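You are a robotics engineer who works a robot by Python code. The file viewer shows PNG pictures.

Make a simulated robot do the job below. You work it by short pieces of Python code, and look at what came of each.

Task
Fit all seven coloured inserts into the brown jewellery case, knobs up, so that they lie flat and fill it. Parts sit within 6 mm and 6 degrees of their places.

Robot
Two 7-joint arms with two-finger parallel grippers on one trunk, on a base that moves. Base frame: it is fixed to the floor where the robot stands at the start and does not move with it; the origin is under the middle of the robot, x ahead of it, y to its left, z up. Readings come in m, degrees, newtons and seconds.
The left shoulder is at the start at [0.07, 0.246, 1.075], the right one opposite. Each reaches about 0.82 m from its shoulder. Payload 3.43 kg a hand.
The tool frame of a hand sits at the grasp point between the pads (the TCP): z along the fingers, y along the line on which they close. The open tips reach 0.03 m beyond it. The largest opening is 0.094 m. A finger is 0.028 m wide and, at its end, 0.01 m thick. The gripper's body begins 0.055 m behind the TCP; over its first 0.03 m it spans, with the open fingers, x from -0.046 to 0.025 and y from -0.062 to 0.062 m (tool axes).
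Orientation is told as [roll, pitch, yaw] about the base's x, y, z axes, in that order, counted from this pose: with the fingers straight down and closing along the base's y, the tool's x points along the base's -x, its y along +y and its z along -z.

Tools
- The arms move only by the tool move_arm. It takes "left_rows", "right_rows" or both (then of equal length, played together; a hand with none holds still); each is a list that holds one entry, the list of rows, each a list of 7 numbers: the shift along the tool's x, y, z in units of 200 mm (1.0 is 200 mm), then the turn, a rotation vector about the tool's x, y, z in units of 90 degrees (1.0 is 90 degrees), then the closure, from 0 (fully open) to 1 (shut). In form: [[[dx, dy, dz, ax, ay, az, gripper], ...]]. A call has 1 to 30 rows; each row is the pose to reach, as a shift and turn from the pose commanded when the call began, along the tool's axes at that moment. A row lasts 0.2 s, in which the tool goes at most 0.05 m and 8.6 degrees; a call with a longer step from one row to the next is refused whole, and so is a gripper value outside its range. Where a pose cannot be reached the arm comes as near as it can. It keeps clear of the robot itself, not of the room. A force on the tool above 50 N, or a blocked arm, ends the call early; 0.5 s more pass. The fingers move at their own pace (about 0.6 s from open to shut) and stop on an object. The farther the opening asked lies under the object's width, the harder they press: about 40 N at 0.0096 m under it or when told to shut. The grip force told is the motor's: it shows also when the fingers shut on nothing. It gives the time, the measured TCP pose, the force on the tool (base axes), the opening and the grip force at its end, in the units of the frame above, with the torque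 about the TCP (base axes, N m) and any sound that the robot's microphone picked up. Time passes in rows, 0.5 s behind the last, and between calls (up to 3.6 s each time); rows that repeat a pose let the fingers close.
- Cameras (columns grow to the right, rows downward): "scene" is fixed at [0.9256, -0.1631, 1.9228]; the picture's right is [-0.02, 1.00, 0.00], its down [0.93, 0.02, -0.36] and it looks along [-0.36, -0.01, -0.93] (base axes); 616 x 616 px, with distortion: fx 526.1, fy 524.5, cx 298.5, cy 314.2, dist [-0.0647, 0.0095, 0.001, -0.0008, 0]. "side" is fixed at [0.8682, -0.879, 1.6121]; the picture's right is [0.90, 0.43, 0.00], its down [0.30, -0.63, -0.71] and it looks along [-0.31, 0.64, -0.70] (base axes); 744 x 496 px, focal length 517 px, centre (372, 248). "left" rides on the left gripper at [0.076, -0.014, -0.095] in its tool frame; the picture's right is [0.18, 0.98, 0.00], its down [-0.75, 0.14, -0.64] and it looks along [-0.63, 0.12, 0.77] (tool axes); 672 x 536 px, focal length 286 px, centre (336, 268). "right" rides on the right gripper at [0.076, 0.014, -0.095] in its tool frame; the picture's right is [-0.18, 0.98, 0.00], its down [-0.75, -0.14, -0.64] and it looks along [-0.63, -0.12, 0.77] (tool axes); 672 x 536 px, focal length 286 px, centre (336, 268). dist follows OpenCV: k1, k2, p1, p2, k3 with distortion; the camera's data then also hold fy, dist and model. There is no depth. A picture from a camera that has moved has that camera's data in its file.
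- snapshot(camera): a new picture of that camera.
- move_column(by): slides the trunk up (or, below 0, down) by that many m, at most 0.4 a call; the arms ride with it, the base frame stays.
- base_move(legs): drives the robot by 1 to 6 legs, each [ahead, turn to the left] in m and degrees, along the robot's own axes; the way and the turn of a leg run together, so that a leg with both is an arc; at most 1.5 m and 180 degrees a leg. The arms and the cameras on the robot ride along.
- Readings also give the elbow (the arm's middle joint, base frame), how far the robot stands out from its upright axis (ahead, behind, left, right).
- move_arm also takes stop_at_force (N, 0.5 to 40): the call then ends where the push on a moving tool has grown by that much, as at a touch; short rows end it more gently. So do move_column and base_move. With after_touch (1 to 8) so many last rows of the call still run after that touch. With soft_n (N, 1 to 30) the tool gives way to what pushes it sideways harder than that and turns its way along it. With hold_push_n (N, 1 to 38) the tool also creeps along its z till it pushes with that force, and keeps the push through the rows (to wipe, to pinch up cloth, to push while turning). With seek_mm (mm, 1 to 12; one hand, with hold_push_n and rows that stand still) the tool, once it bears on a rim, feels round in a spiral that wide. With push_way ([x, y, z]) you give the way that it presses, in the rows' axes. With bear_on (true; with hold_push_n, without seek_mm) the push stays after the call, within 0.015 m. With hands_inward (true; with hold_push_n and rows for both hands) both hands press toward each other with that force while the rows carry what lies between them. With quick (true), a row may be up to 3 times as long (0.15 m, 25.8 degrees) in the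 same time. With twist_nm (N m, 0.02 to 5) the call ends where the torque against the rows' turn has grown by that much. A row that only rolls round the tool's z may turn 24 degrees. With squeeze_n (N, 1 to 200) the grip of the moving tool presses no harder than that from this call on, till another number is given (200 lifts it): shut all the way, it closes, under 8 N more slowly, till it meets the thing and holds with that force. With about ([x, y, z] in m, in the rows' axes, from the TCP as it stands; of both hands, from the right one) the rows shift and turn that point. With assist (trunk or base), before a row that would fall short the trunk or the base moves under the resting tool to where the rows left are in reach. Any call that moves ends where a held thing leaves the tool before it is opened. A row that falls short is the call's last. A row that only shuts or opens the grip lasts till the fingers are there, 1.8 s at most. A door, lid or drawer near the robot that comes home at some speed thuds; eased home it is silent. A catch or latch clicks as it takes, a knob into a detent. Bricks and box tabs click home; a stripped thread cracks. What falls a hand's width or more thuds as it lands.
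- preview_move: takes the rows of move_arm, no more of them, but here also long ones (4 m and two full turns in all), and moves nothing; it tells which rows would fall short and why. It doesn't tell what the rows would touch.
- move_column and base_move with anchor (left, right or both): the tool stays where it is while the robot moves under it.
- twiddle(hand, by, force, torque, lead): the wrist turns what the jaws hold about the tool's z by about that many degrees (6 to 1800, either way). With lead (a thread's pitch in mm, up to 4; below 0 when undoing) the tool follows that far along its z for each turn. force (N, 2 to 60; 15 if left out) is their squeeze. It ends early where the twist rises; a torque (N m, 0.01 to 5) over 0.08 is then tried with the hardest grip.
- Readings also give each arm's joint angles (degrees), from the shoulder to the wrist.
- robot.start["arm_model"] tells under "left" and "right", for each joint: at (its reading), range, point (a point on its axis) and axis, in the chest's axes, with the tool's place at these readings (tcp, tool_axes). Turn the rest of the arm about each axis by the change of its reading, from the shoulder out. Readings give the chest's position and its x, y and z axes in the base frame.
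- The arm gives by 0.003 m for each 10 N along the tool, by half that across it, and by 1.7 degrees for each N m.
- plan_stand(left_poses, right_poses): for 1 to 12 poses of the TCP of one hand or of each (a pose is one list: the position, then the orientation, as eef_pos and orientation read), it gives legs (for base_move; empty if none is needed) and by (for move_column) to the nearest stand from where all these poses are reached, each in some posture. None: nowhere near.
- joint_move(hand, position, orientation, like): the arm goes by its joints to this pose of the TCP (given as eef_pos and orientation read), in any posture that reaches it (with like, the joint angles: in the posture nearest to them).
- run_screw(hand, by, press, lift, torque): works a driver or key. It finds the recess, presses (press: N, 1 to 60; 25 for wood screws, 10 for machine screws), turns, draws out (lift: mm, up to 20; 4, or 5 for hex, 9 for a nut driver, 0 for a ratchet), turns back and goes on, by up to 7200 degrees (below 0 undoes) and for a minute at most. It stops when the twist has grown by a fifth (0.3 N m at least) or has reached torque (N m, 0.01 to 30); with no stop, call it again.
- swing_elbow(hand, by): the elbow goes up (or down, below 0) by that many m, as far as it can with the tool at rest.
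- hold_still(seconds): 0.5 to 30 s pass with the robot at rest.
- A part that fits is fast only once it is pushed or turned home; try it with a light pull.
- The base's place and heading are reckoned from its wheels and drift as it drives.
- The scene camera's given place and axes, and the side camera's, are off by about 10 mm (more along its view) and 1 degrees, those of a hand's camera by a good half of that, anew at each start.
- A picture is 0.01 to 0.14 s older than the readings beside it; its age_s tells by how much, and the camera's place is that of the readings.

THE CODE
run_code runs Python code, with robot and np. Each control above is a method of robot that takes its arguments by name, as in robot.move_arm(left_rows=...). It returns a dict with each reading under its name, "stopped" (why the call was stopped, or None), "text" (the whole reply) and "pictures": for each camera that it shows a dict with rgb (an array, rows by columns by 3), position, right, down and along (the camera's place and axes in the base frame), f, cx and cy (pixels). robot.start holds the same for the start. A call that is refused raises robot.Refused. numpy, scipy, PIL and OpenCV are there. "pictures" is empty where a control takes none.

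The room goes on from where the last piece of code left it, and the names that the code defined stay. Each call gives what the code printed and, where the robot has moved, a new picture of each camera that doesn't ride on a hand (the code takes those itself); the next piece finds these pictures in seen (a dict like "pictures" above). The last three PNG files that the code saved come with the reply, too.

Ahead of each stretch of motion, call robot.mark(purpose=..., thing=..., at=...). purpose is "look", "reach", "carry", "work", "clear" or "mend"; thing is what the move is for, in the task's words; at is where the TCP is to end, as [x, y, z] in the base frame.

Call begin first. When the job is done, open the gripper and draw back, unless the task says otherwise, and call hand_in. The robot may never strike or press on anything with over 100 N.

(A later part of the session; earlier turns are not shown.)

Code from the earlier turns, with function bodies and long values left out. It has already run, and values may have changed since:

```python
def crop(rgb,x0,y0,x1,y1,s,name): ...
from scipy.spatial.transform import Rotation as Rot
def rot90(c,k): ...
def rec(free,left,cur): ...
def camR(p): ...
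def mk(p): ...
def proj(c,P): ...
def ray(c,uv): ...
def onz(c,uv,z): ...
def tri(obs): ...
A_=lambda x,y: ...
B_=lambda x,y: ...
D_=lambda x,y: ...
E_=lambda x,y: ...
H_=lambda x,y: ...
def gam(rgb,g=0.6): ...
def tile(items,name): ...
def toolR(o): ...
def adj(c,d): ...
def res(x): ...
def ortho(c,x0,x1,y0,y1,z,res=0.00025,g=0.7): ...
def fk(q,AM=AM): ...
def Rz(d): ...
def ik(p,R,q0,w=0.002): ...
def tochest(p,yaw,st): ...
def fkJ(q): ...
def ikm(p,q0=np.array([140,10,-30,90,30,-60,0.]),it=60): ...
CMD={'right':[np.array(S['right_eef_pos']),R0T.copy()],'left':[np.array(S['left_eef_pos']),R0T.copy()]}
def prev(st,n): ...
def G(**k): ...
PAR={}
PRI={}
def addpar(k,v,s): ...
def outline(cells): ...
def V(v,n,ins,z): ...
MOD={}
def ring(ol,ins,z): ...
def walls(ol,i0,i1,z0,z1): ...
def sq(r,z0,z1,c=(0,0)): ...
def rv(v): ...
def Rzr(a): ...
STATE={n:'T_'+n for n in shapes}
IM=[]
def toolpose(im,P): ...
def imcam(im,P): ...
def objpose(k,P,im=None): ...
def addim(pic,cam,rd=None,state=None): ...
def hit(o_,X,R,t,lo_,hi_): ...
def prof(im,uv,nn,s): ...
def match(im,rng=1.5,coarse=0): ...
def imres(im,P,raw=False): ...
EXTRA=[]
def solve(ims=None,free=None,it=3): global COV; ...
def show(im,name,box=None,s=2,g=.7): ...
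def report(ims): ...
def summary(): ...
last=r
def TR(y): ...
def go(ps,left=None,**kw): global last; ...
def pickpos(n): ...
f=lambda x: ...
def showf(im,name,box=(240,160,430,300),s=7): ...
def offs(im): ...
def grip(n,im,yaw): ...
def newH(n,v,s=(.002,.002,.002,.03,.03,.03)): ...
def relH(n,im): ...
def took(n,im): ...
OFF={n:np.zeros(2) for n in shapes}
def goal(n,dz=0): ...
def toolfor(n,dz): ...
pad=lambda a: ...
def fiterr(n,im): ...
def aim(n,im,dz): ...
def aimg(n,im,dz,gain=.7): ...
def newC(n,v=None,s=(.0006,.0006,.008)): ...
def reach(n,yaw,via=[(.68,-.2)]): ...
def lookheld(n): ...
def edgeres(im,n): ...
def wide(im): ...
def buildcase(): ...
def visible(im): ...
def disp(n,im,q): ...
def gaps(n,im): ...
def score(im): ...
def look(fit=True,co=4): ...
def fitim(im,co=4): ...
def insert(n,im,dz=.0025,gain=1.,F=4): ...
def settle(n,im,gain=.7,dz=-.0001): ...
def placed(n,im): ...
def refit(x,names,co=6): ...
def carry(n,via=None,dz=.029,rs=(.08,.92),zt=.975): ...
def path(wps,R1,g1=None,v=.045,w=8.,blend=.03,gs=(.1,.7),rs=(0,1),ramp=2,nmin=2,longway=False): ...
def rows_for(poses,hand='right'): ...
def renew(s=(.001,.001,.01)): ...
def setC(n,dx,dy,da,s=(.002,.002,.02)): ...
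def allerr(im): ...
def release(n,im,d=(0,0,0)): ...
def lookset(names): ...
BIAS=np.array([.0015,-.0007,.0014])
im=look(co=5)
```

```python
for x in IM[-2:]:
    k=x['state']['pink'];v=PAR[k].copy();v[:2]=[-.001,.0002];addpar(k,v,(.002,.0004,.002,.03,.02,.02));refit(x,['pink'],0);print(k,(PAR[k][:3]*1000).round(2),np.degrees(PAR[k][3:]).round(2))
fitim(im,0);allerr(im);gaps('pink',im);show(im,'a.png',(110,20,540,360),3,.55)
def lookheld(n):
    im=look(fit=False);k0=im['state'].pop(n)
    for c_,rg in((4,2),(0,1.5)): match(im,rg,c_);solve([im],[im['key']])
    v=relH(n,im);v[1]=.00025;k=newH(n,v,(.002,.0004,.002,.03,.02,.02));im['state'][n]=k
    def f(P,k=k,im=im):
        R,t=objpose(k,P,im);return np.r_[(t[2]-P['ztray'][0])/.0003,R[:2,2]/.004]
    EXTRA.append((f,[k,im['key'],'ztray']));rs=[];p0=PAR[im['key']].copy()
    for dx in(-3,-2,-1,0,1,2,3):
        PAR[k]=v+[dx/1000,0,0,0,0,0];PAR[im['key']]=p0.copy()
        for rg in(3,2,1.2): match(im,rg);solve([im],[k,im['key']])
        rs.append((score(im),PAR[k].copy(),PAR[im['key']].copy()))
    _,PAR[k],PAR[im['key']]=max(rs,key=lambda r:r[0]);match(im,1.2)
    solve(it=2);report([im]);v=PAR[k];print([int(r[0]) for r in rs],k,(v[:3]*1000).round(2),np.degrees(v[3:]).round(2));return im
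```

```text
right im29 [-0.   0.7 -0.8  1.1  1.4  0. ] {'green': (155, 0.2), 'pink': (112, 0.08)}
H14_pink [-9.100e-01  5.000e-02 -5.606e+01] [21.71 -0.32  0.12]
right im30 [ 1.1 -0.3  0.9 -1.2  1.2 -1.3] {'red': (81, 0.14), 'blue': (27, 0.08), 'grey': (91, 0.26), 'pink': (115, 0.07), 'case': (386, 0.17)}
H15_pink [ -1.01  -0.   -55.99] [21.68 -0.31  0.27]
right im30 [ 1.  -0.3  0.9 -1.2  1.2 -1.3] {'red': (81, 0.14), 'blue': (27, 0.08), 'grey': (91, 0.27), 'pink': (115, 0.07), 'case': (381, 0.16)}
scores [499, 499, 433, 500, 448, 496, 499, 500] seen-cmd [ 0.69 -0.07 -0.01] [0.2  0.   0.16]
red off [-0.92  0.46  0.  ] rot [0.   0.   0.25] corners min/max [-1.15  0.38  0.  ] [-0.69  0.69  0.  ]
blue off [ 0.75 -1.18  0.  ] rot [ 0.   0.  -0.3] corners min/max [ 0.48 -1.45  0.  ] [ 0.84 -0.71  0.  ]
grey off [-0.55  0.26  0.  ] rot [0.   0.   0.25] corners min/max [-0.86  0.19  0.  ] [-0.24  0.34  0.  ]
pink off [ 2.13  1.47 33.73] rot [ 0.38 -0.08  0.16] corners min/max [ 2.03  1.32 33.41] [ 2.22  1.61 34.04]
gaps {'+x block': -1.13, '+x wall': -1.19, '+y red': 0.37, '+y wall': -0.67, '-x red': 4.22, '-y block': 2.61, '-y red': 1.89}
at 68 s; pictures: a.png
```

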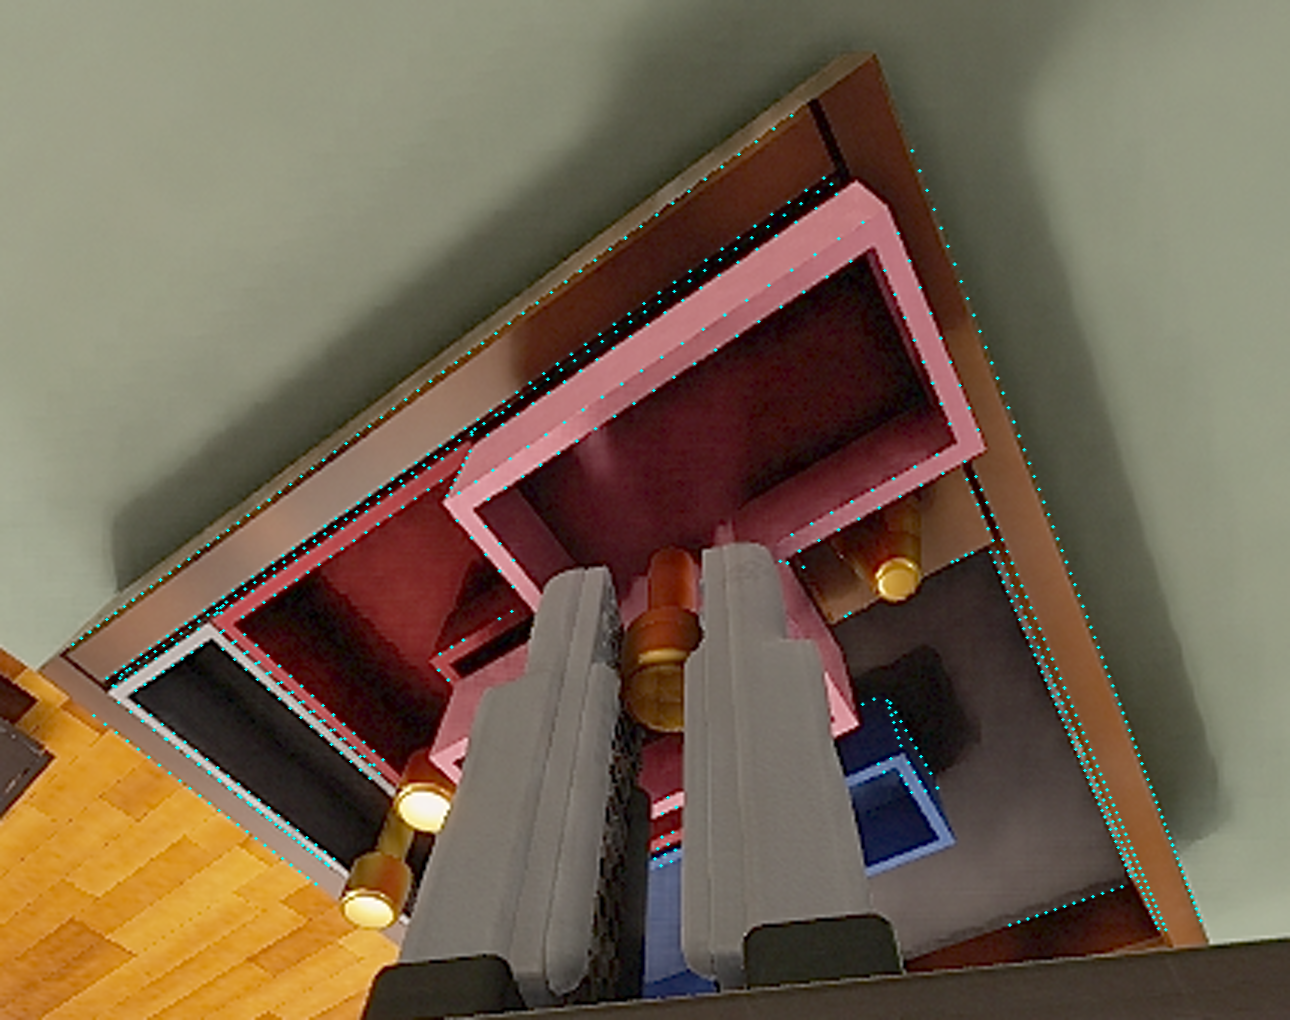

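```python
def rim(n,im,mix=.7,dz=.026):
    dp,dR=offs(im);p,R=toolfor(n,dz);p=p-(mix*BIAS+(1-mix)*dp);R=rv(-.6*Rot.from_matrix(dR).as_rotvec())@R
    p0=CMD['right'][0]
    go([(np.r_[p[:2],p0[2]+(p[2]-p0[2])*t],R,1.) for t in(.4,.75,1)])
    im=look(co=3);fiterr(n,im);gaps(n,im);return im
OFF['pink']=np.array([-.0003,.0005])
im=rim('pink',im)
```

```text
t 69.2 3 rows [0.6993, -0.4509, 0.9319] [0.5, -0.3, -109.9] err [ 1.7 -0.9  0. ] [ 0.02 -0.16  0.23] F [0.3, -0.7, -0.5] w 0.0134 40.2 q [143.8, 35.6, -57.0, 93.1, 33.7, -47.5, 72.2]  
right im31 [-0.8  1.  -0.1 -0.   1.4  0. ] {'red': (75, 0.14), 'blue': (24, 0.07), 'grey': (89, 0.27), 'pink': (113, 0.06), 'case': (373, 0.15)}
scores [479, 416, 307, 487, 464, 352, 357, 457] seen-cmd [ 0.97  0.08 -0.06] [ 0.02 -0.08  0.23]
pink off [-0.24  0.56 24.97] rot [-0.12 -0.07  0.14] corners min/max [-0.32  0.44 24.88] [-0.16  0.69 25.07]
gaps {'+x block': 1.56, '+x wall': 1.49, '+y red': 0.76, '+y wall': -0.24, '-x red': 1.53, '-y block': 2.21, '-y red': 1.5}
at 69 s; pictures: scene, side
```

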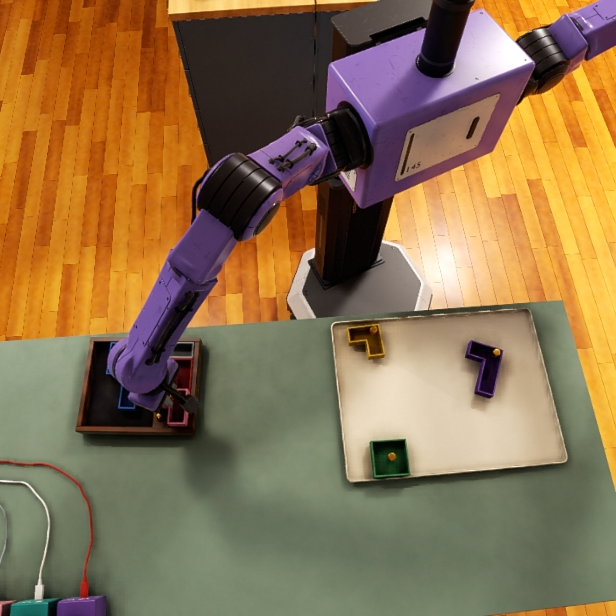

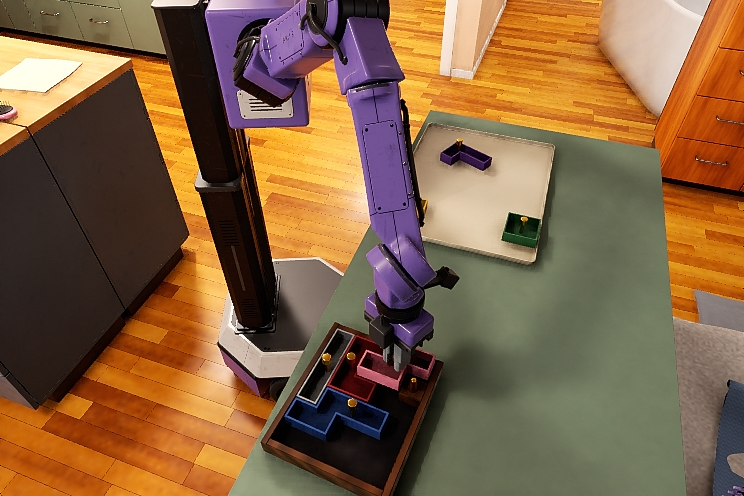

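```python
im=insert('pink',im,dz=.001,gain=.6);allerr(im);show(im,'a.png',(60,20,560,360),3,.55)
```

```text
t 71.1 7 rows [0.6993, -0.4508, 0.9093] [0.5, -0.3, -110.3] err [ 1.5 -0.4  1.4] [-0.05 -0.2  -0.09] F [-0.5, -0.1, -0.8] w 0.0134 39.8 q [141.2, 38.2, -54.8, 91.9, 33.5, -45.0, 71.6]  
right im32 [-0.6  0.  -0.3 -0.4  1.5 -1. ] {'red': (85, 0.14), 'blue': (6, 0.05), 'grey': (86, 0.26), 'pink': (89, 0.09), 'case': (338, 0.16)}
scores [446, 446, 322, 446, 386, 397, 445, 445] seen-cmd [ 0.98 -0.34  1.07] [-0.07 -0.12 -0.15]
pink off [-0.05 -0.35  2.17] rot [-0.34 -0.12 -0.27] corners min/max [-0.22 -0.6   1.93] [ 0.11 -0.1   2.41]
gaps {'+x block': 1.46, '+x wall': 1.14, '+y red': 1.31, '+y wall': 0.72, '-x red': 1.49, '-y block': 1.0, '-y red': 0.71}
red off [-0.92  0.48  0.  ] rot [0.   0.   0.22] corners min/max [-1.12  0.41  0.  ] [-0.71  0.69  0.  ]
blue off [ 0.77 -1.18  0.  ] rot [ 0.    0.   -0.29] corners min/max [ 0.5  -1.45  0.  ] [ 0.85 -0.73  0.  ]
grey off [-0.56  0.31  0.  ] rot [0.  0.  0.2] corners min/max [-0.81  0.24  0.  ] [-0.31  0.37  0.  ]
pink off [-0.35  0.15  2.17] rot [-0.34 -0.12 -0.27] corners min/max [-0.52 -0.1   1.93] [-0.19  0.4   2.41]
at 71 s; pictures: scene, side, a.png
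```

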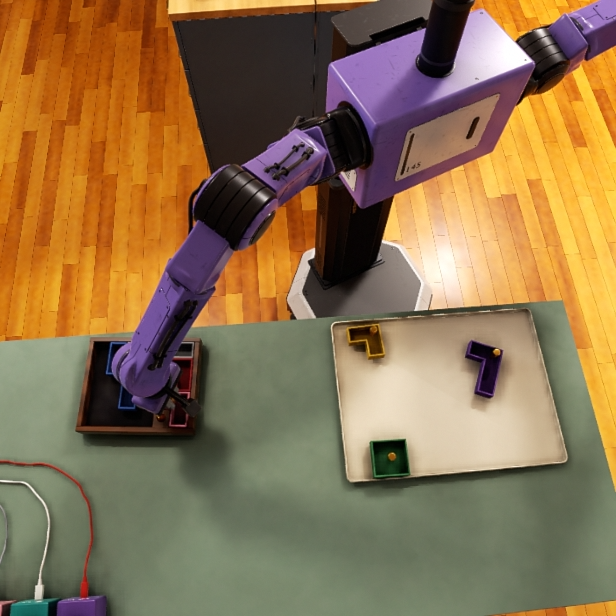

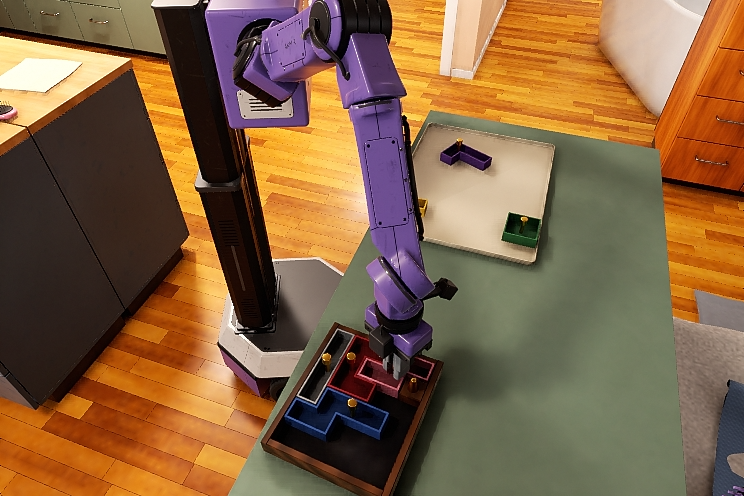

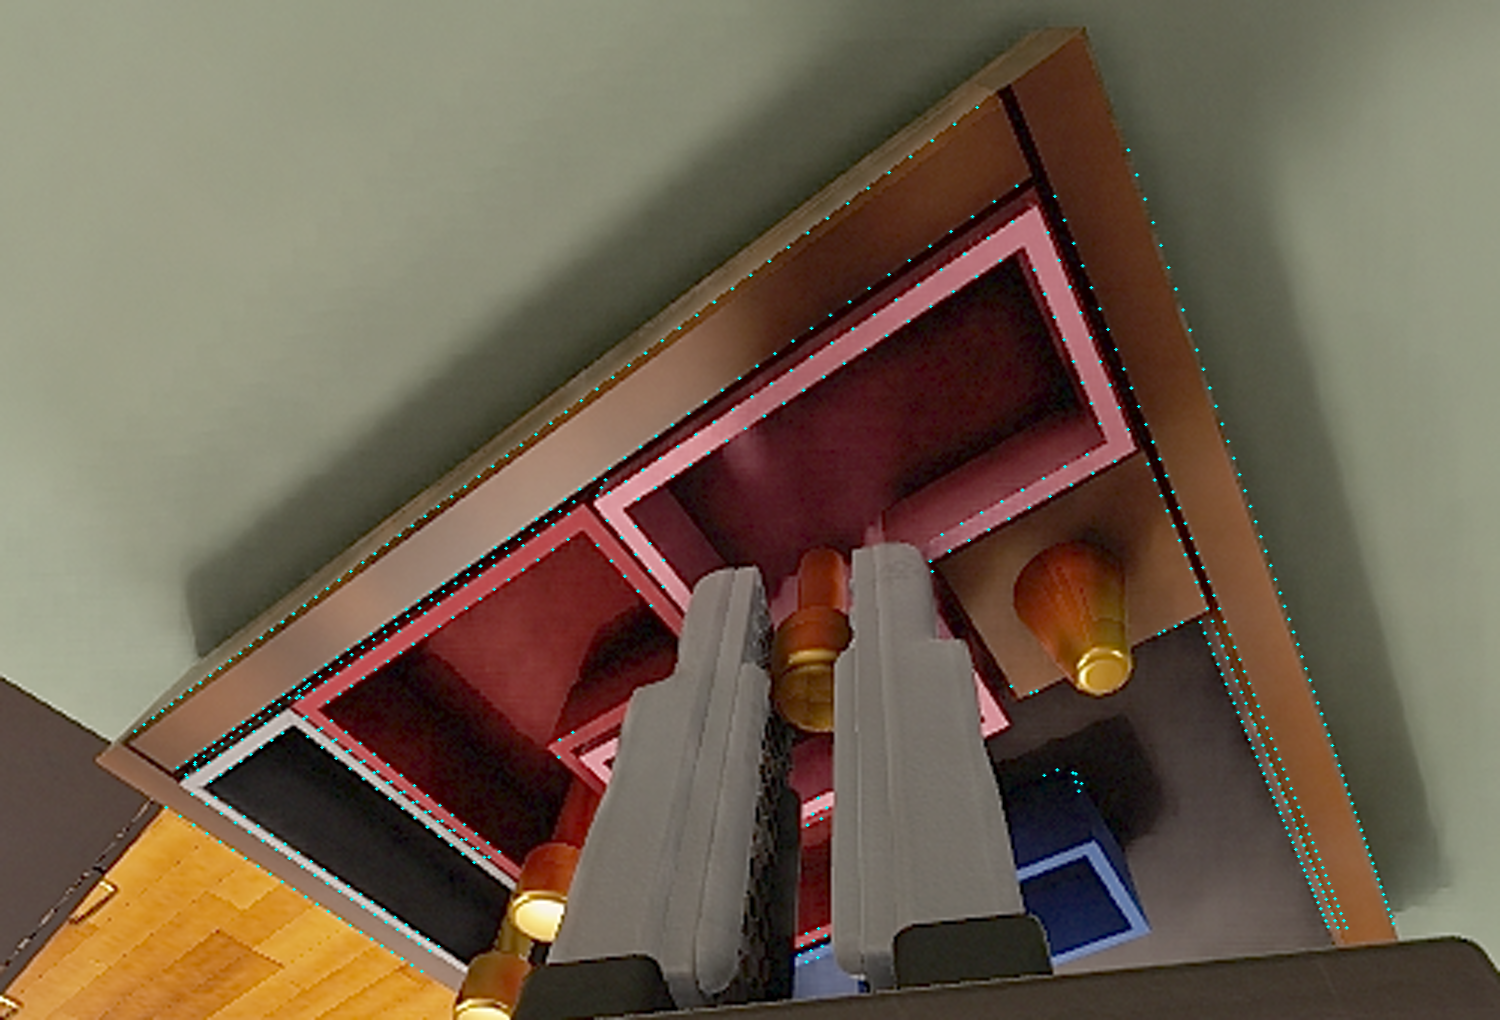

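```python
release('pink',im,np.array([0,.0002,-.0020]))
im=lookset(['pink','red'])
OFF['pink']=np.zeros(2)
reach('purple',61,[(.67,-.12)])
im=look();show(im,'a.png')
```

```text
t 73.1 8 rows [0.6993, -0.4503, 0.9068] [0.4, -0.2, -110.3] err [ 1.5 -0.1  0.9] [ 0.08 -0.14 -0.09] F [0.1, 0.1, -0.2] w 0.0252 0.2 q [140.8, 38.6, -54.5, 91.5, 33.5, -45.0, 71.7]  
right im33 [ 0.1  0.8 -0.2 -1.3 -0.1 -0.8] {'red': (122, 0.14), 'blue': (22, 1.02), 'grey': (77, 0.23), 'pink': (92, 0.1), 'case': (308, 0.08)}
right im33 [ 0.1  0.7 -0.2  0.1  0.2 -0.5] {'red': (122, 0.12), 'blue': (23, 0.05), 'grey': (75, 0.24), 'pink': (92, 0.1), 'case': (295, 0.08)}
scores [484, 484, 472, 483, 470, 445, 483, 476] seen-cmd [1.64 0.63 0.67] [ 0.09 -0.13 -0.12]
red off [-1.07  1.53  0.  ] rot [0.  0.  0.2] corners min/max [-1.25  1.47  0.  ] [-0.88  1.72  0.  ]
blue off [ 0.79 -0.07  0.  ] rot [ 0.   0.  -0.4] corners min/max [ 0.41 -0.45  0.  ] [0.91 0.56 0.  ]
grey off [-0.63  1.39  0.  ] rot [0.   0.   0.22] corners min/max [-0.9   1.32  0.  ] [-0.36  1.45  0.  ]
pink off [-0.09  1.49  0.  ] rot [ 0.    0.   -0.26] corners min/max [-0.25  1.25  0.  ] [0.07 1.74 0.  ]
t 79.3 28 rows [0.5783, 0.2192, 0.9295] [-0.3, -0.1, 60.7] err [ 2.  -0.5  1.4] [-0.06 -0.31 -0.3 ] F [0.1, 0.7, 0.8] w 0.0343 0.0 q [132.5, -13.3, 24.6, 92.0, -2.8, -47.3, 18.5]  
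right im34 [-1.1  0.   0.  -0.8  2.2 -0.1] {'purple': (204, 0.18)}
scores [142, 141, 90, 141, 141, 94, 92, 141] seen-cmd [ 0.94 -0.49  1.41] [-0.1  -0.19 -0.31]
at 79 s; pictures: scene, side, a.png
```

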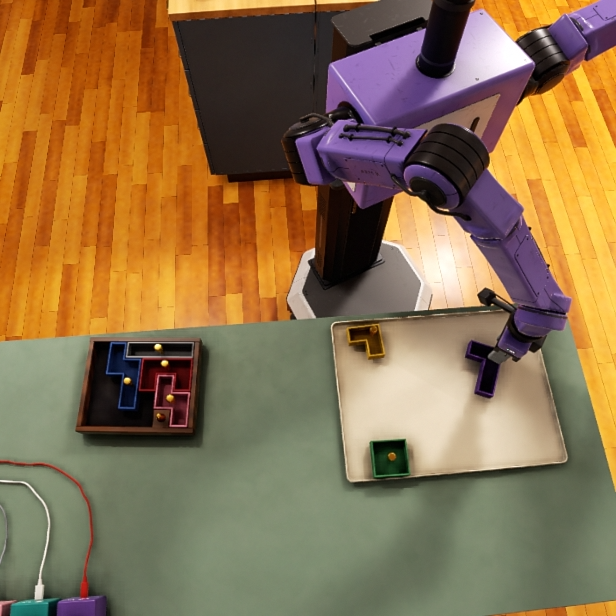

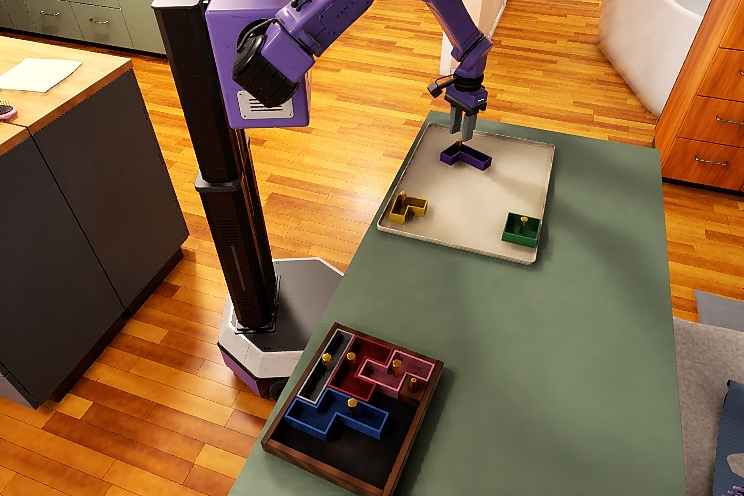

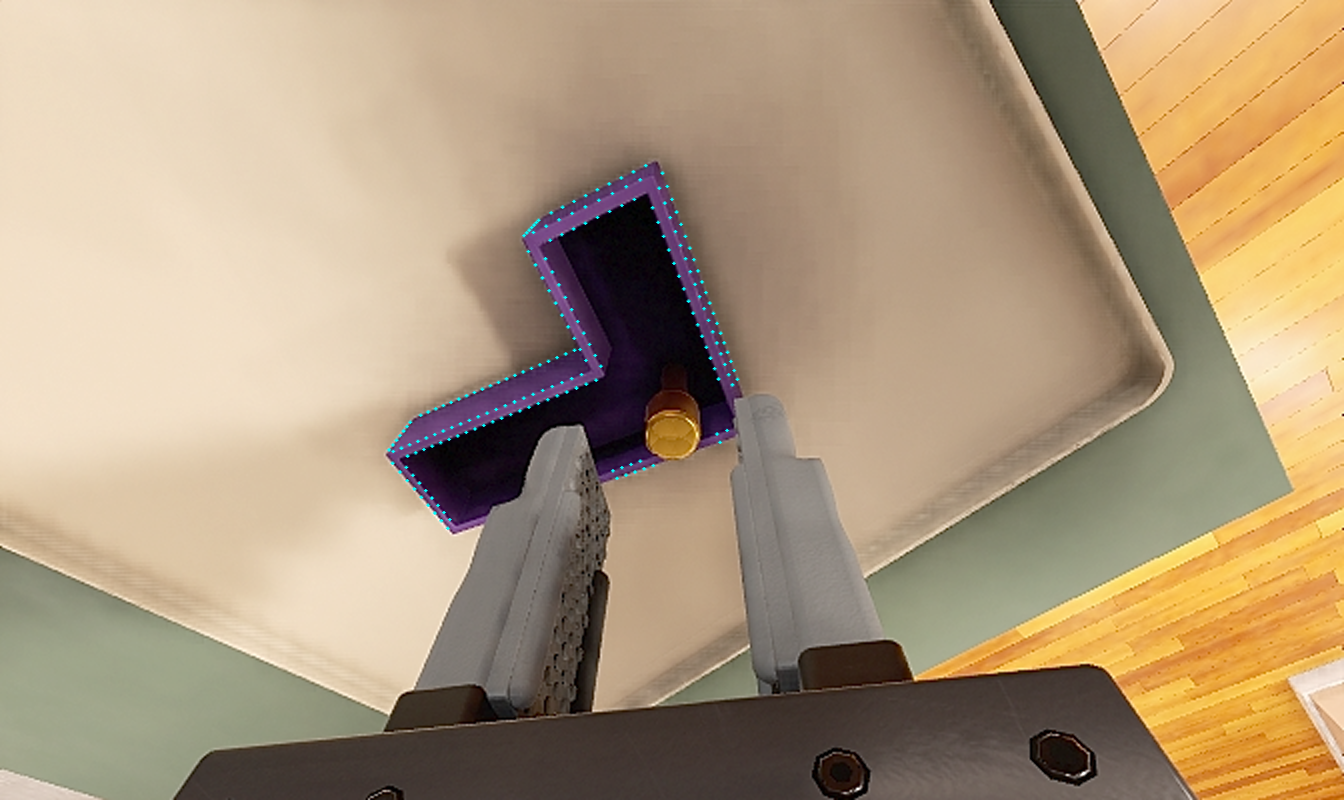

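```python
_vis1=visible
def visible(im):
    out=_vis1(im)
    if 'case' in out and im['cam']=='right':
        Rc,tc=objpose(im['state']['case'],PAR);q=(imcam(im,PAR)['t']-tc)@Rc;idx,uv,nn=out['case'];I=MOD['case']['I'][idx];ok=np.ones(len(I),bool)
        for j,outside in enumerate((q[1]<-.122,q[0]>.104,q[1]>.122,q[0]<-.104)):
            if outside: ok&=(I!=12+j)&(I!=8+j)
        if ok.any(): out['case']=(idx[ok],uv[ok],nn[ok])
    return out
x=IM[33]
for n in('red','blue','grey','pink'): PAR[x['state'][n]]=PRI[x['state'][n]][0].copy()
PAR[x['key']][1]-=.001
for x in IM[30:34]: fitim(x,0)
allerr(x)
grip('purple',im,61)
im=lookheld('purple');show(im,'b.png')
assert .011<last['right_grip_width']<.017
OFF['purple']=np.array([.003,-.0009]);BIAS=np.array([.0010,-.0005,.001])
carry('purple',(.67,-.12),dz=.035,zt=.98)
im=look(co=5);allerr(im);gaps('purple',im);show(im,'a.png',g=.55)
```

```text
right im30 [ 1.1 -0.3  1.  -1.1  0.6 -1.1] {'red': (81, 0.16), 'blue': (27, 0.08), 'grey': (91, 0.27), 'pink': (114, 0.07), 'case': (323, 0.12)}
scores [472, 472, 383, 471, 470, 407, 472, 471] seen-cmd [ 0.72 -0.12  0.08] [ 0.2  -0.03  0.17]
right im31 [-0.8  1.   0.   0.1  0.8  0.3] {'red': (75, 0.15), 'blue': (25, 0.06), 'grey': (89, 0.27), 'pink': (112, 0.06), 'case': (315, 0.12)}
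scores [454, 454, 411, 455, 455, 368, 455, 456] seen-cmd [0.94 0.12 0.05] [ 0.03 -0.11  0.24]
right im32 [-0.6  0.1 -0.2  0.3  0.9 -0.9] {'red': (84, 0.14), 'blue': (6, 0.06), 'grey': (87, 0.26), 'pink': (88, 0.08), 'case': (277, 0.07)}
scores [433, 433, 432, 430, 428, 374, 430, 433] seen-cmd [ 0.94 -0.29  1.18] [-0.03 -0.15 -0.15]
right im33 [ 0.2 -0.2 -0.3 -0.1  1.  -0.7] {'red': (122, 0.12), 'blue': (23, 0.04), 'grey': (76, 0.25), 'pink': (93, 0.09), 'case': (302, 0.08)}
scores [433, 433, 432, 436, 425, 504, 429, 444] seen-cmd [ 1.73 -0.28  0.57] [ 0.08 -0.09 -0.13]
red off [-1.02  0.6   0.  ] rot [0.  0.  0.2] corners min/max [-1.2   0.54  0.  ] [-0.83  0.78  0.  ]
blue off [ 0.77 -0.99  0.  ] rot [ 0.    0.   -0.37] corners min/max [ 0.42 -1.34  0.  ] [ 0.88 -0.41  0.  ]
grey off [-0.58  0.44  0.  ] rot [0.   0.   0.24] corners min/max [-0.88  0.37  0.  ] [-0.28  0.52  0.  ]
pink off [-0.06  0.56  0.  ] rot [ 0.    0.   -0.26] corners min/max [-0.22  0.31  0.  ] [0.1 0.8 0. ]
t 81.7 7 rows [0.5774, 0.2198, 0.8999] [0.3, -0.2, 61.1] err [ 1.9 -0.4  1.2] [ 0.22 -0.02 -0.21] F [0.6, -0.2, 0.4] w 0.0136 40.3 q [128.1, -14.2, 23.2, 90.5, -4.1, -44.0, 17.0]  
right im35 [-0.  -0.   0.1 -0.3  0.2 -0. ] {'purple': (192, 0.18)}
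[66, 85, 65, 124, 124, 120, 86] H17_purple [ 1.700e-01 -5.000e-02 -5.711e+01] [-78.19  -0.6   -0.18]
t 87.5 26 rows [0.6715, -0.6141, 0.9419] [0.9, 0.2, -100.4] err [ 1.6 -0.5 -0.1] [-0.03 -0.3  -0.23] F [0.4, 0.7, -1.1] w 0.0136 39.9 q [150.6, 57.9, -70.0, 62.5, 33.4, -65.8, 59.3]  
right im36 [-0.7  0.1  0.4 -0.9 -0.3  1.4] {'red': (46, 0.12), 'blue': (190, 0.07), 'purple': (194, 0.21), 'grey': (95, 0.33), 'case': (209, 0.13)}
scores [530, 531, 424, 532, 531, 532, 532, 525] seen-cmd [ 0.9  -0.41  0.34] [-0.08 -0.32 -0.15]
red off [-0.92  0.74  0.  ] rot [0.   0.   0.18] corners min/max [-1.08  0.68  0.  ] [-0.75  0.91  0.  ]
blue off [ 0.81 -0.93  0.  ] rot [ 0.    0.   -0.32] corners min/max [ 0.51 -1.23  0.  ] [ 0.9  -0.43  0.  ]
purple off [ 3.19 -0.79 34.69] rot [ 0.1  -0.62 -0.15] corners min/max [ 3.14 -0.84 33.69] [ 3.33 -0.56 34.95]
grey off [-0.43  0.57  0.  ] rot [0.   0.   0.14] corners min/max [-0.61  0.53  0.  ] [-0.26  0.62  0.  ]
pink off [-0.08  0.56  0.  ] rot [ 0.    0.   -0.26] corners min/max [-0.24  0.32  0.  ] [0.09 0.81 0.  ]
gaps {'+y blue': 0.98, '-x blue': 3.8, '-x wall': 4.11, '-y wall': 0.13}
at 87 s; pictures: scene, side, b.png, a.png
```

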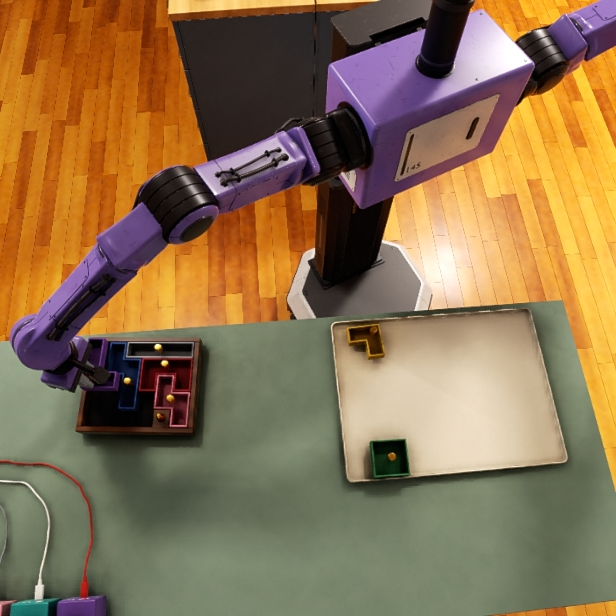

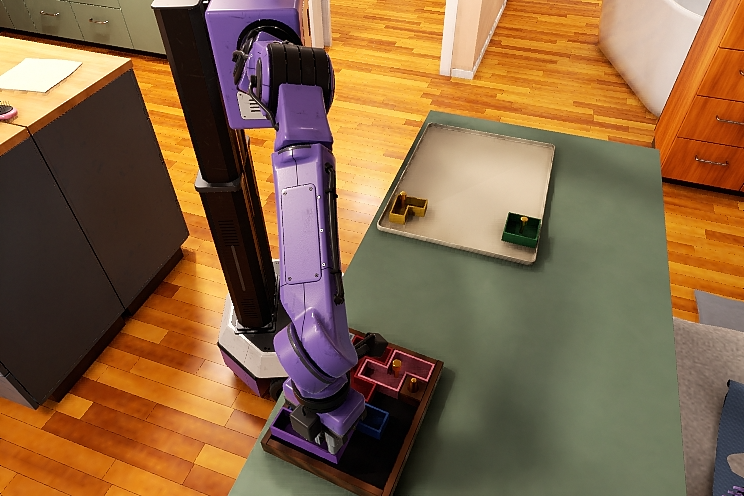

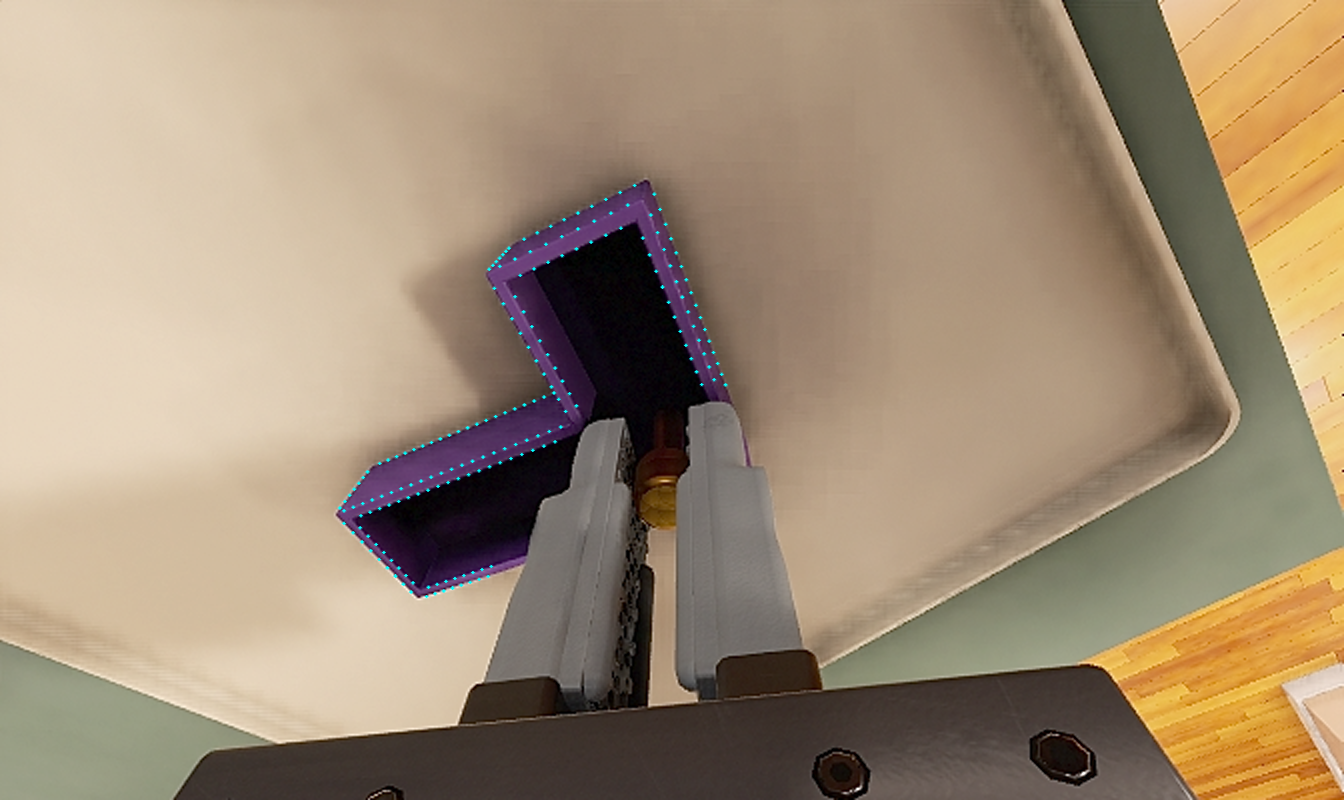

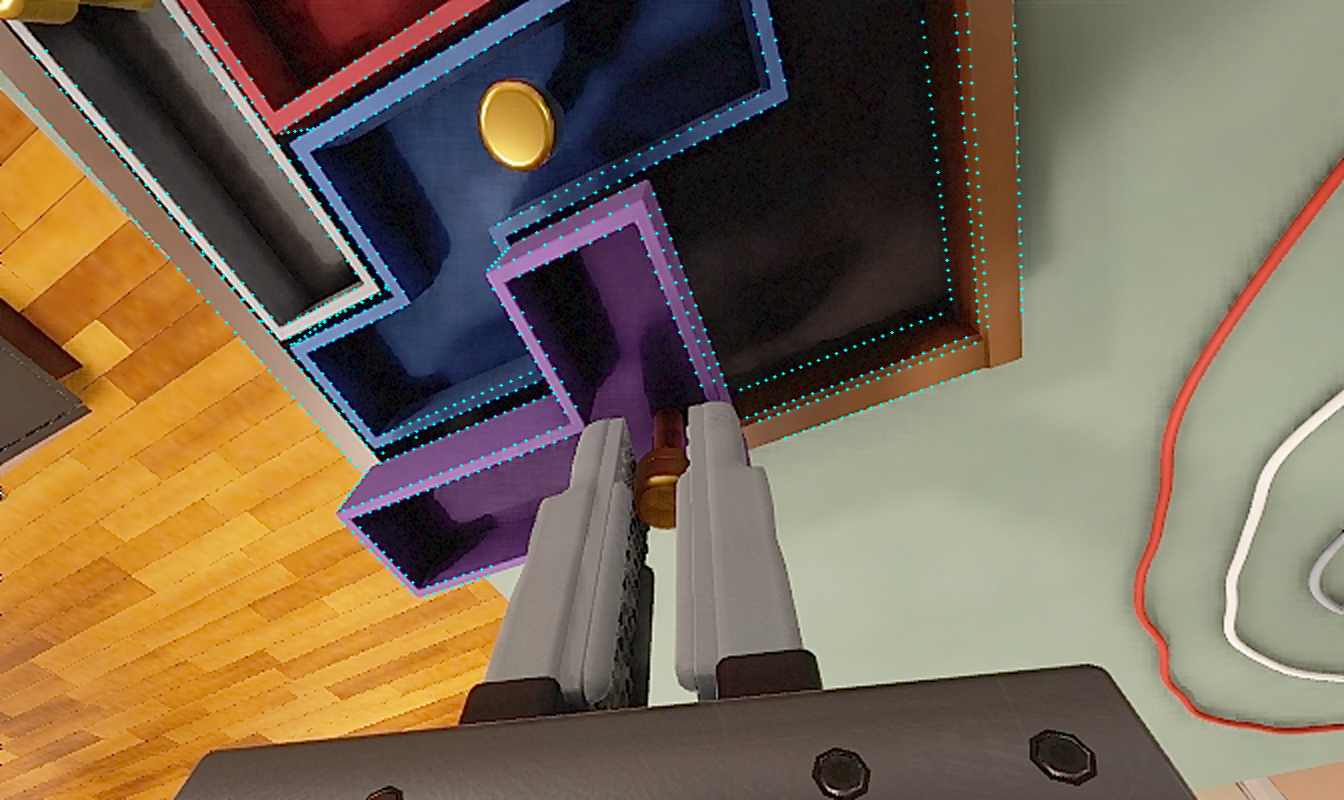

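```python
OFF['purple']=np.array([.0025,-.0007])
im=rim('purple',im,mix=.3,dz=.0265)
```

```text
t 88.5 3 rows [0.6712, -0.6138, 0.9325] [0.4, 0.1, -100.1] err [ 1.4 -0.4 -1.1] [ 0.09 -0.29 -0.02] F [0.4, 0.8, 0.1] w 0.0136 39.9 q [149.3, 59.0, -68.6, 61.8, 32.8, -65.3, 59.7]  
right im37 [-0.   0.5  1.2 -1.2 -1.  -2.1] {'red': (45, 0.1), 'blue': (179, 0.07), 'purple': (194, 0.21), 'grey': (94, 0.37), 'case': (206, 0.14)}
scores [509, 508, 508, 510, 508, 303, 508, 508] seen-cmd [1.37 0.1  0.11] [ 0.02 -0.34 -0.14]
purple off [ 0.62  0.6  26.19] rot [ 0.02 -0.21 -0.05] corners min/max [ 0.61  0.58 25.86] [ 0.67  0.68 26.27]
gaps {'+y blue': 0.25, '-x blue': 3.64, '-x wall': 4.07, '-y wall': 0.85}
at 89 s; pictures: scene, side
```

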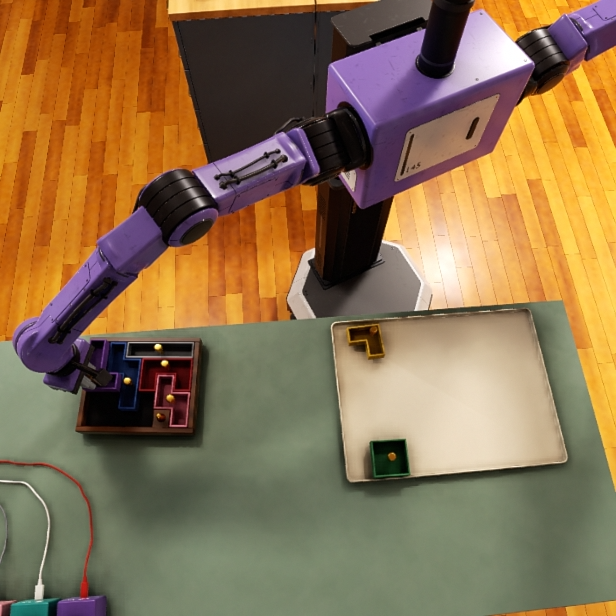

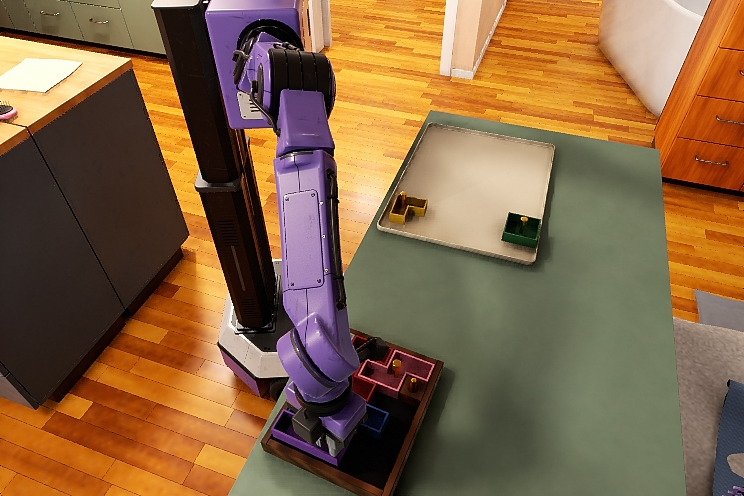

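```python
im=insert('purple',im,dz=.002,gain=.8);allerr(im)
```

```text
t 90.4 7 rows [0.6713, -0.6139, 0.911] [0.1, 0.1, -100.2] err [ 1.8 -0.1  1.6] [ 0.15 -0.16 -0.16] F [0.1, -0.2, -0.7] w 0.0136 39.8 q [146.4, 61.8, -65.3, 60.1, 31.3, -63.8, 60.0]  
right im38 [-0.   0.2 -0.4  0.9  1.9 -1.6] {'red': (42, 0.24), 'blue': (180, 0.14), 'purple': (155, 0.2), 'grey': (81, 0.43), 'case': (193, 0.2)}
scores [385, 385, 385, 384, 381, 279, 383, 386] seen-cmd [1.76 0.18 1.21] [ 0.21 -0.05 -0.25]
purple off [0.21 0.44 3.15] rot [ 0.19  0.17 -0.15] corners min/max [0.16 0.4  3.04] [0.34 0.67 3.47]
gaps {'+y blue': 0.59, '-x blue': 3.3, '-x wall': 3.63, '-y wall': 0.67}
red off [-1.05  0.69  0.  ] rot [0.   0.   0.28] corners min/max [-1.31  0.6   0.  ] [-0.78  0.95  0.  ]
blue off [ 0.79 -0.83  0.  ] rot [ 0.    0.   -0.21] corners min/max [ 0.59 -1.03  0.  ] [ 0.86 -0.5   0.  ]
purple off [ 2.71 -0.26  3.15] rot [ 0.19  0.17 -0.15] corners min/max [ 2.66 -0.3   3.04] [ 2.84 -0.03  3.47]
grey off [-0.48  0.49  0.  ] rot [0.  0.  0.2] corners min/max [-0.72  0.43  0.  ] [-0.23  0.55  0.  ]
pink off [-0.08  0.59  0.  ] rot [ 0.    0.   -0.27] corners min/max [-0.25  0.34  0.  ] [0.08 0.84 0.  ]
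at 90 s; pictures: scene, side
```

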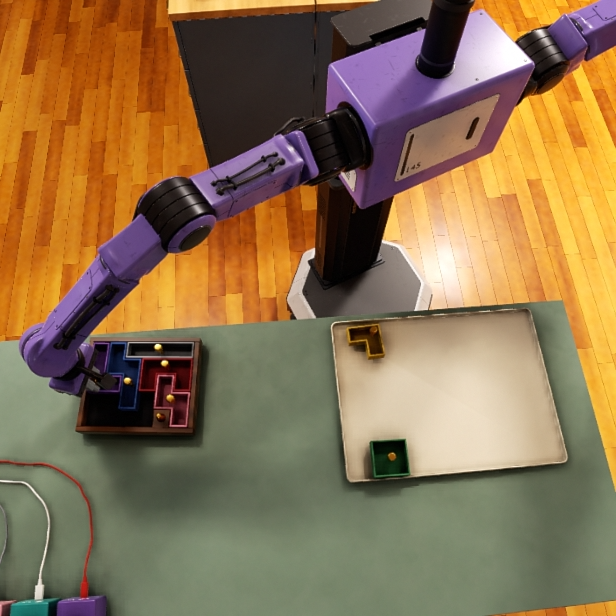

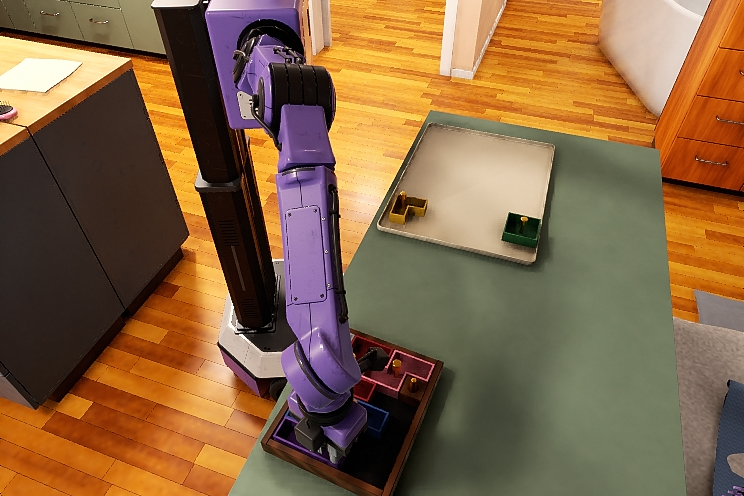

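```python
OFF['purple']=np.array([-.0008,.0013])
p,R=aimg('purple',im,.0005,1.)
go(path([p],R,None,v=.0018,ramp=0),stop_at_force=5)
newH('purple',PAR[STATE['purple']],(.0005,.0005,.0003,.01,.01,.01));renew();setC('blue',.3,.1,0)
im=look(co=4);allerr(im);gaps('purple',im);show(im,'a.png',g=.55)
```

```text
t 91.3 3 rows [0.6681, -0.6133, 0.9075] [0.0, 0.0, -99.8] err [ 2.3 -1.1  0.7] [0.27 0.13 0.09] F [0.2, 0.2, -0.7] w 0.0136 40.3 q [146.7, 61.8, -65.7, 60.9, 31.2, -62.9, 58.8]  
right im39 [-0.1  0.6  0.2 -0.8 -0.3  0.8] {'red': (39, 0.15), 'blue': (162, 0.07), 'purple': (153, 0.26), 'grey': (80, 0.39), 'case': (202, 0.1)}
scores [446, 445, 452, 448, 447, 326, 447, 449] seen-cmd [ 2.23 -0.54  0.9 ] [0.22 0.11 0.14]
red off [-0.97  0.76  0.  ] rot [0.   0.   0.26] corners min/max [-1.21  0.69  0.  ] [-0.73  1.01  0.  ]
blue off [ 0.48 -0.26  0.  ] rot [ 0.    0.   -0.06] corners min/max [ 0.42 -0.31  0.  ] [ 0.5  -0.16  0.  ]
purple off [-0.51  0.58  0.2 ] rot [0.07 0.13 0.35] corners min/max [-0.84  0.03  0.14] [-0.4   0.68  0.42]
grey off [-0.47  0.6   0.  ] rot [0.   0.   0.23] corners min/max [-0.76  0.53  0.  ] [-0.19  0.67  0.  ]
pink off [-0.08  0.6   0.  ] rot [ 0.    0.   -0.26] corners min/max [-0.25  0.36  0.  ] [0.08 0.85 0.  ]
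gaps {'+y blue': 0.23, '-x blue': -0.11, '-x wall': 0.36, '-y wall': 1.01}
at 91 s; pictures: scene, side, a.png
```

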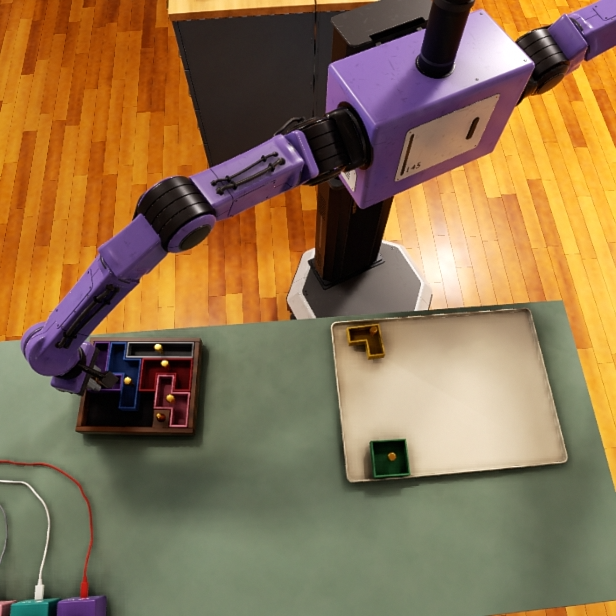

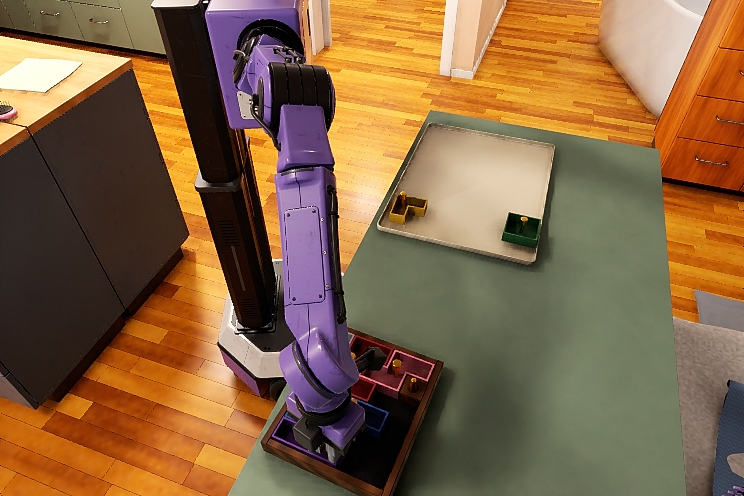

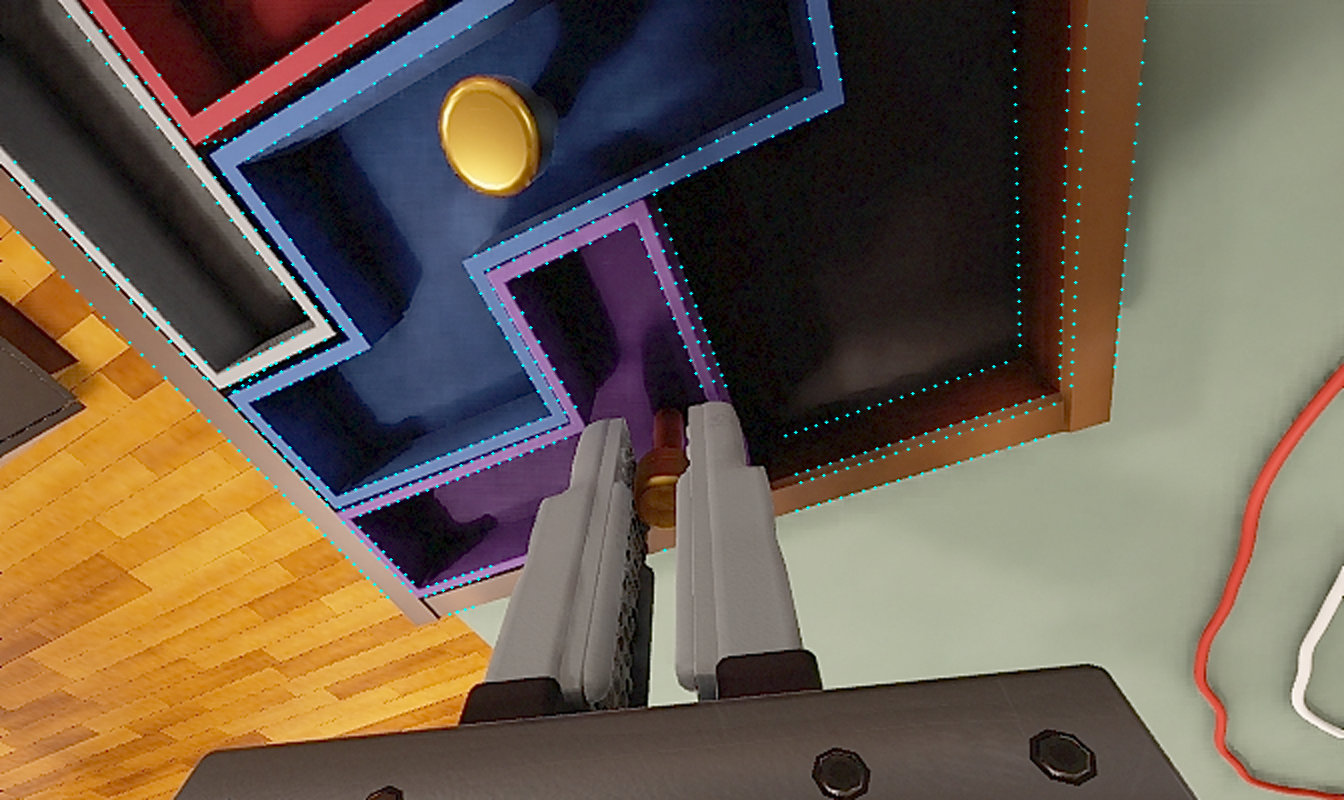

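```python
release('purple',im,np.array([-.0002,.0001,-.0002]))
im=lookset(['purple','blue'])
OFF['purple']=np.zeros(2)
reach('yellow',28,[(.63,-.2)])
im=look();show(im,'a.png')
```

```text
t 93.4 8 rows [0.667, -0.613, 0.9069] [0.1, 0.0, -99.8] err [ 1.4 -0.9  0.3] [0.25 0.03 0.09] F [0.3, -0.1, -0.2] w 0.0253 0.1 q [146.8, 61.8, -65.8, 61.0, 31.2, -62.7, 58.6]  
right im40 [ 0.3 -0.2 -0.  -1.   0.2  0.6] {'red': (36, 0.16), 'blue': (202, 0.06), 'purple': (140, 0.31), 'grey': (78, 0.34), 'case': (192, 0.08)}
right im40 [ 0.4 -0.3 -0.1 -0.8  1.2  0.3] {'red': (36, 0.15), 'blue': (202, 0.06), 'purple': (138, 0.27), 'grey': (79, 0.44), 'case': (192, 0.09)}
scores [465, 466, 468, 464, 437, 467, 464, 470] seen-cmd [ 1.83 -1.19  0.25] [0.2  0.1  0.11]
red off [-0.81  0.69  0.  ] rot [0.  0.  0.2] corners min/max [-1.    0.63  0.  ] [-0.63  0.87  0.  ]
blue off [ 0.13 -0.39  0.  ] rot [ 0.    0.   -0.14] corners min/max [ 0.01 -0.52  0.  ] [ 0.18 -0.18  0.  ]
purple off [-1.07  0.28  0.  ] rot [0.   0.   0.15] corners min/max [-1.21  0.05  0.  ] [-1.02  0.33  0.  ]
grey off [-0.3   0.53  0.  ] rot [0.   0.   0.15] corners min/max [-0.49  0.49  0.  ] [-0.12  0.58  0.  ]
pink off [-0.08  0.59  0.  ] rot [ 0.    0.   -0.26] corners min/max [-0.24  0.34  0.  ] [0.08 0.84 0.  ]
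t 98.4 22 rows [0.5343, -0.0385, 0.9301] [0.1, -0.2, 27.9] err [0.8 0.2 2. ] [ 0.18 -0.13 -0.1 ] F [-0.8, 0.5, 0.0] w 0.0342 0.0 q [155.9, -2.0, 2.3, 141.6, 8.0, -16.3, 4.4]  
right im41 [-0.1 -1.2 -0.7 -0.1 -0.3 -0.6] {'yellow': (158, 0.13)}
scores [125, 125, 124, 125, 94, 125, 124, 125] seen-cmd [ 0.65 -0.99  1.35] [ 0.18 -0.15 -0.13]
at 98 s; pictures: scene, side, a.png
```

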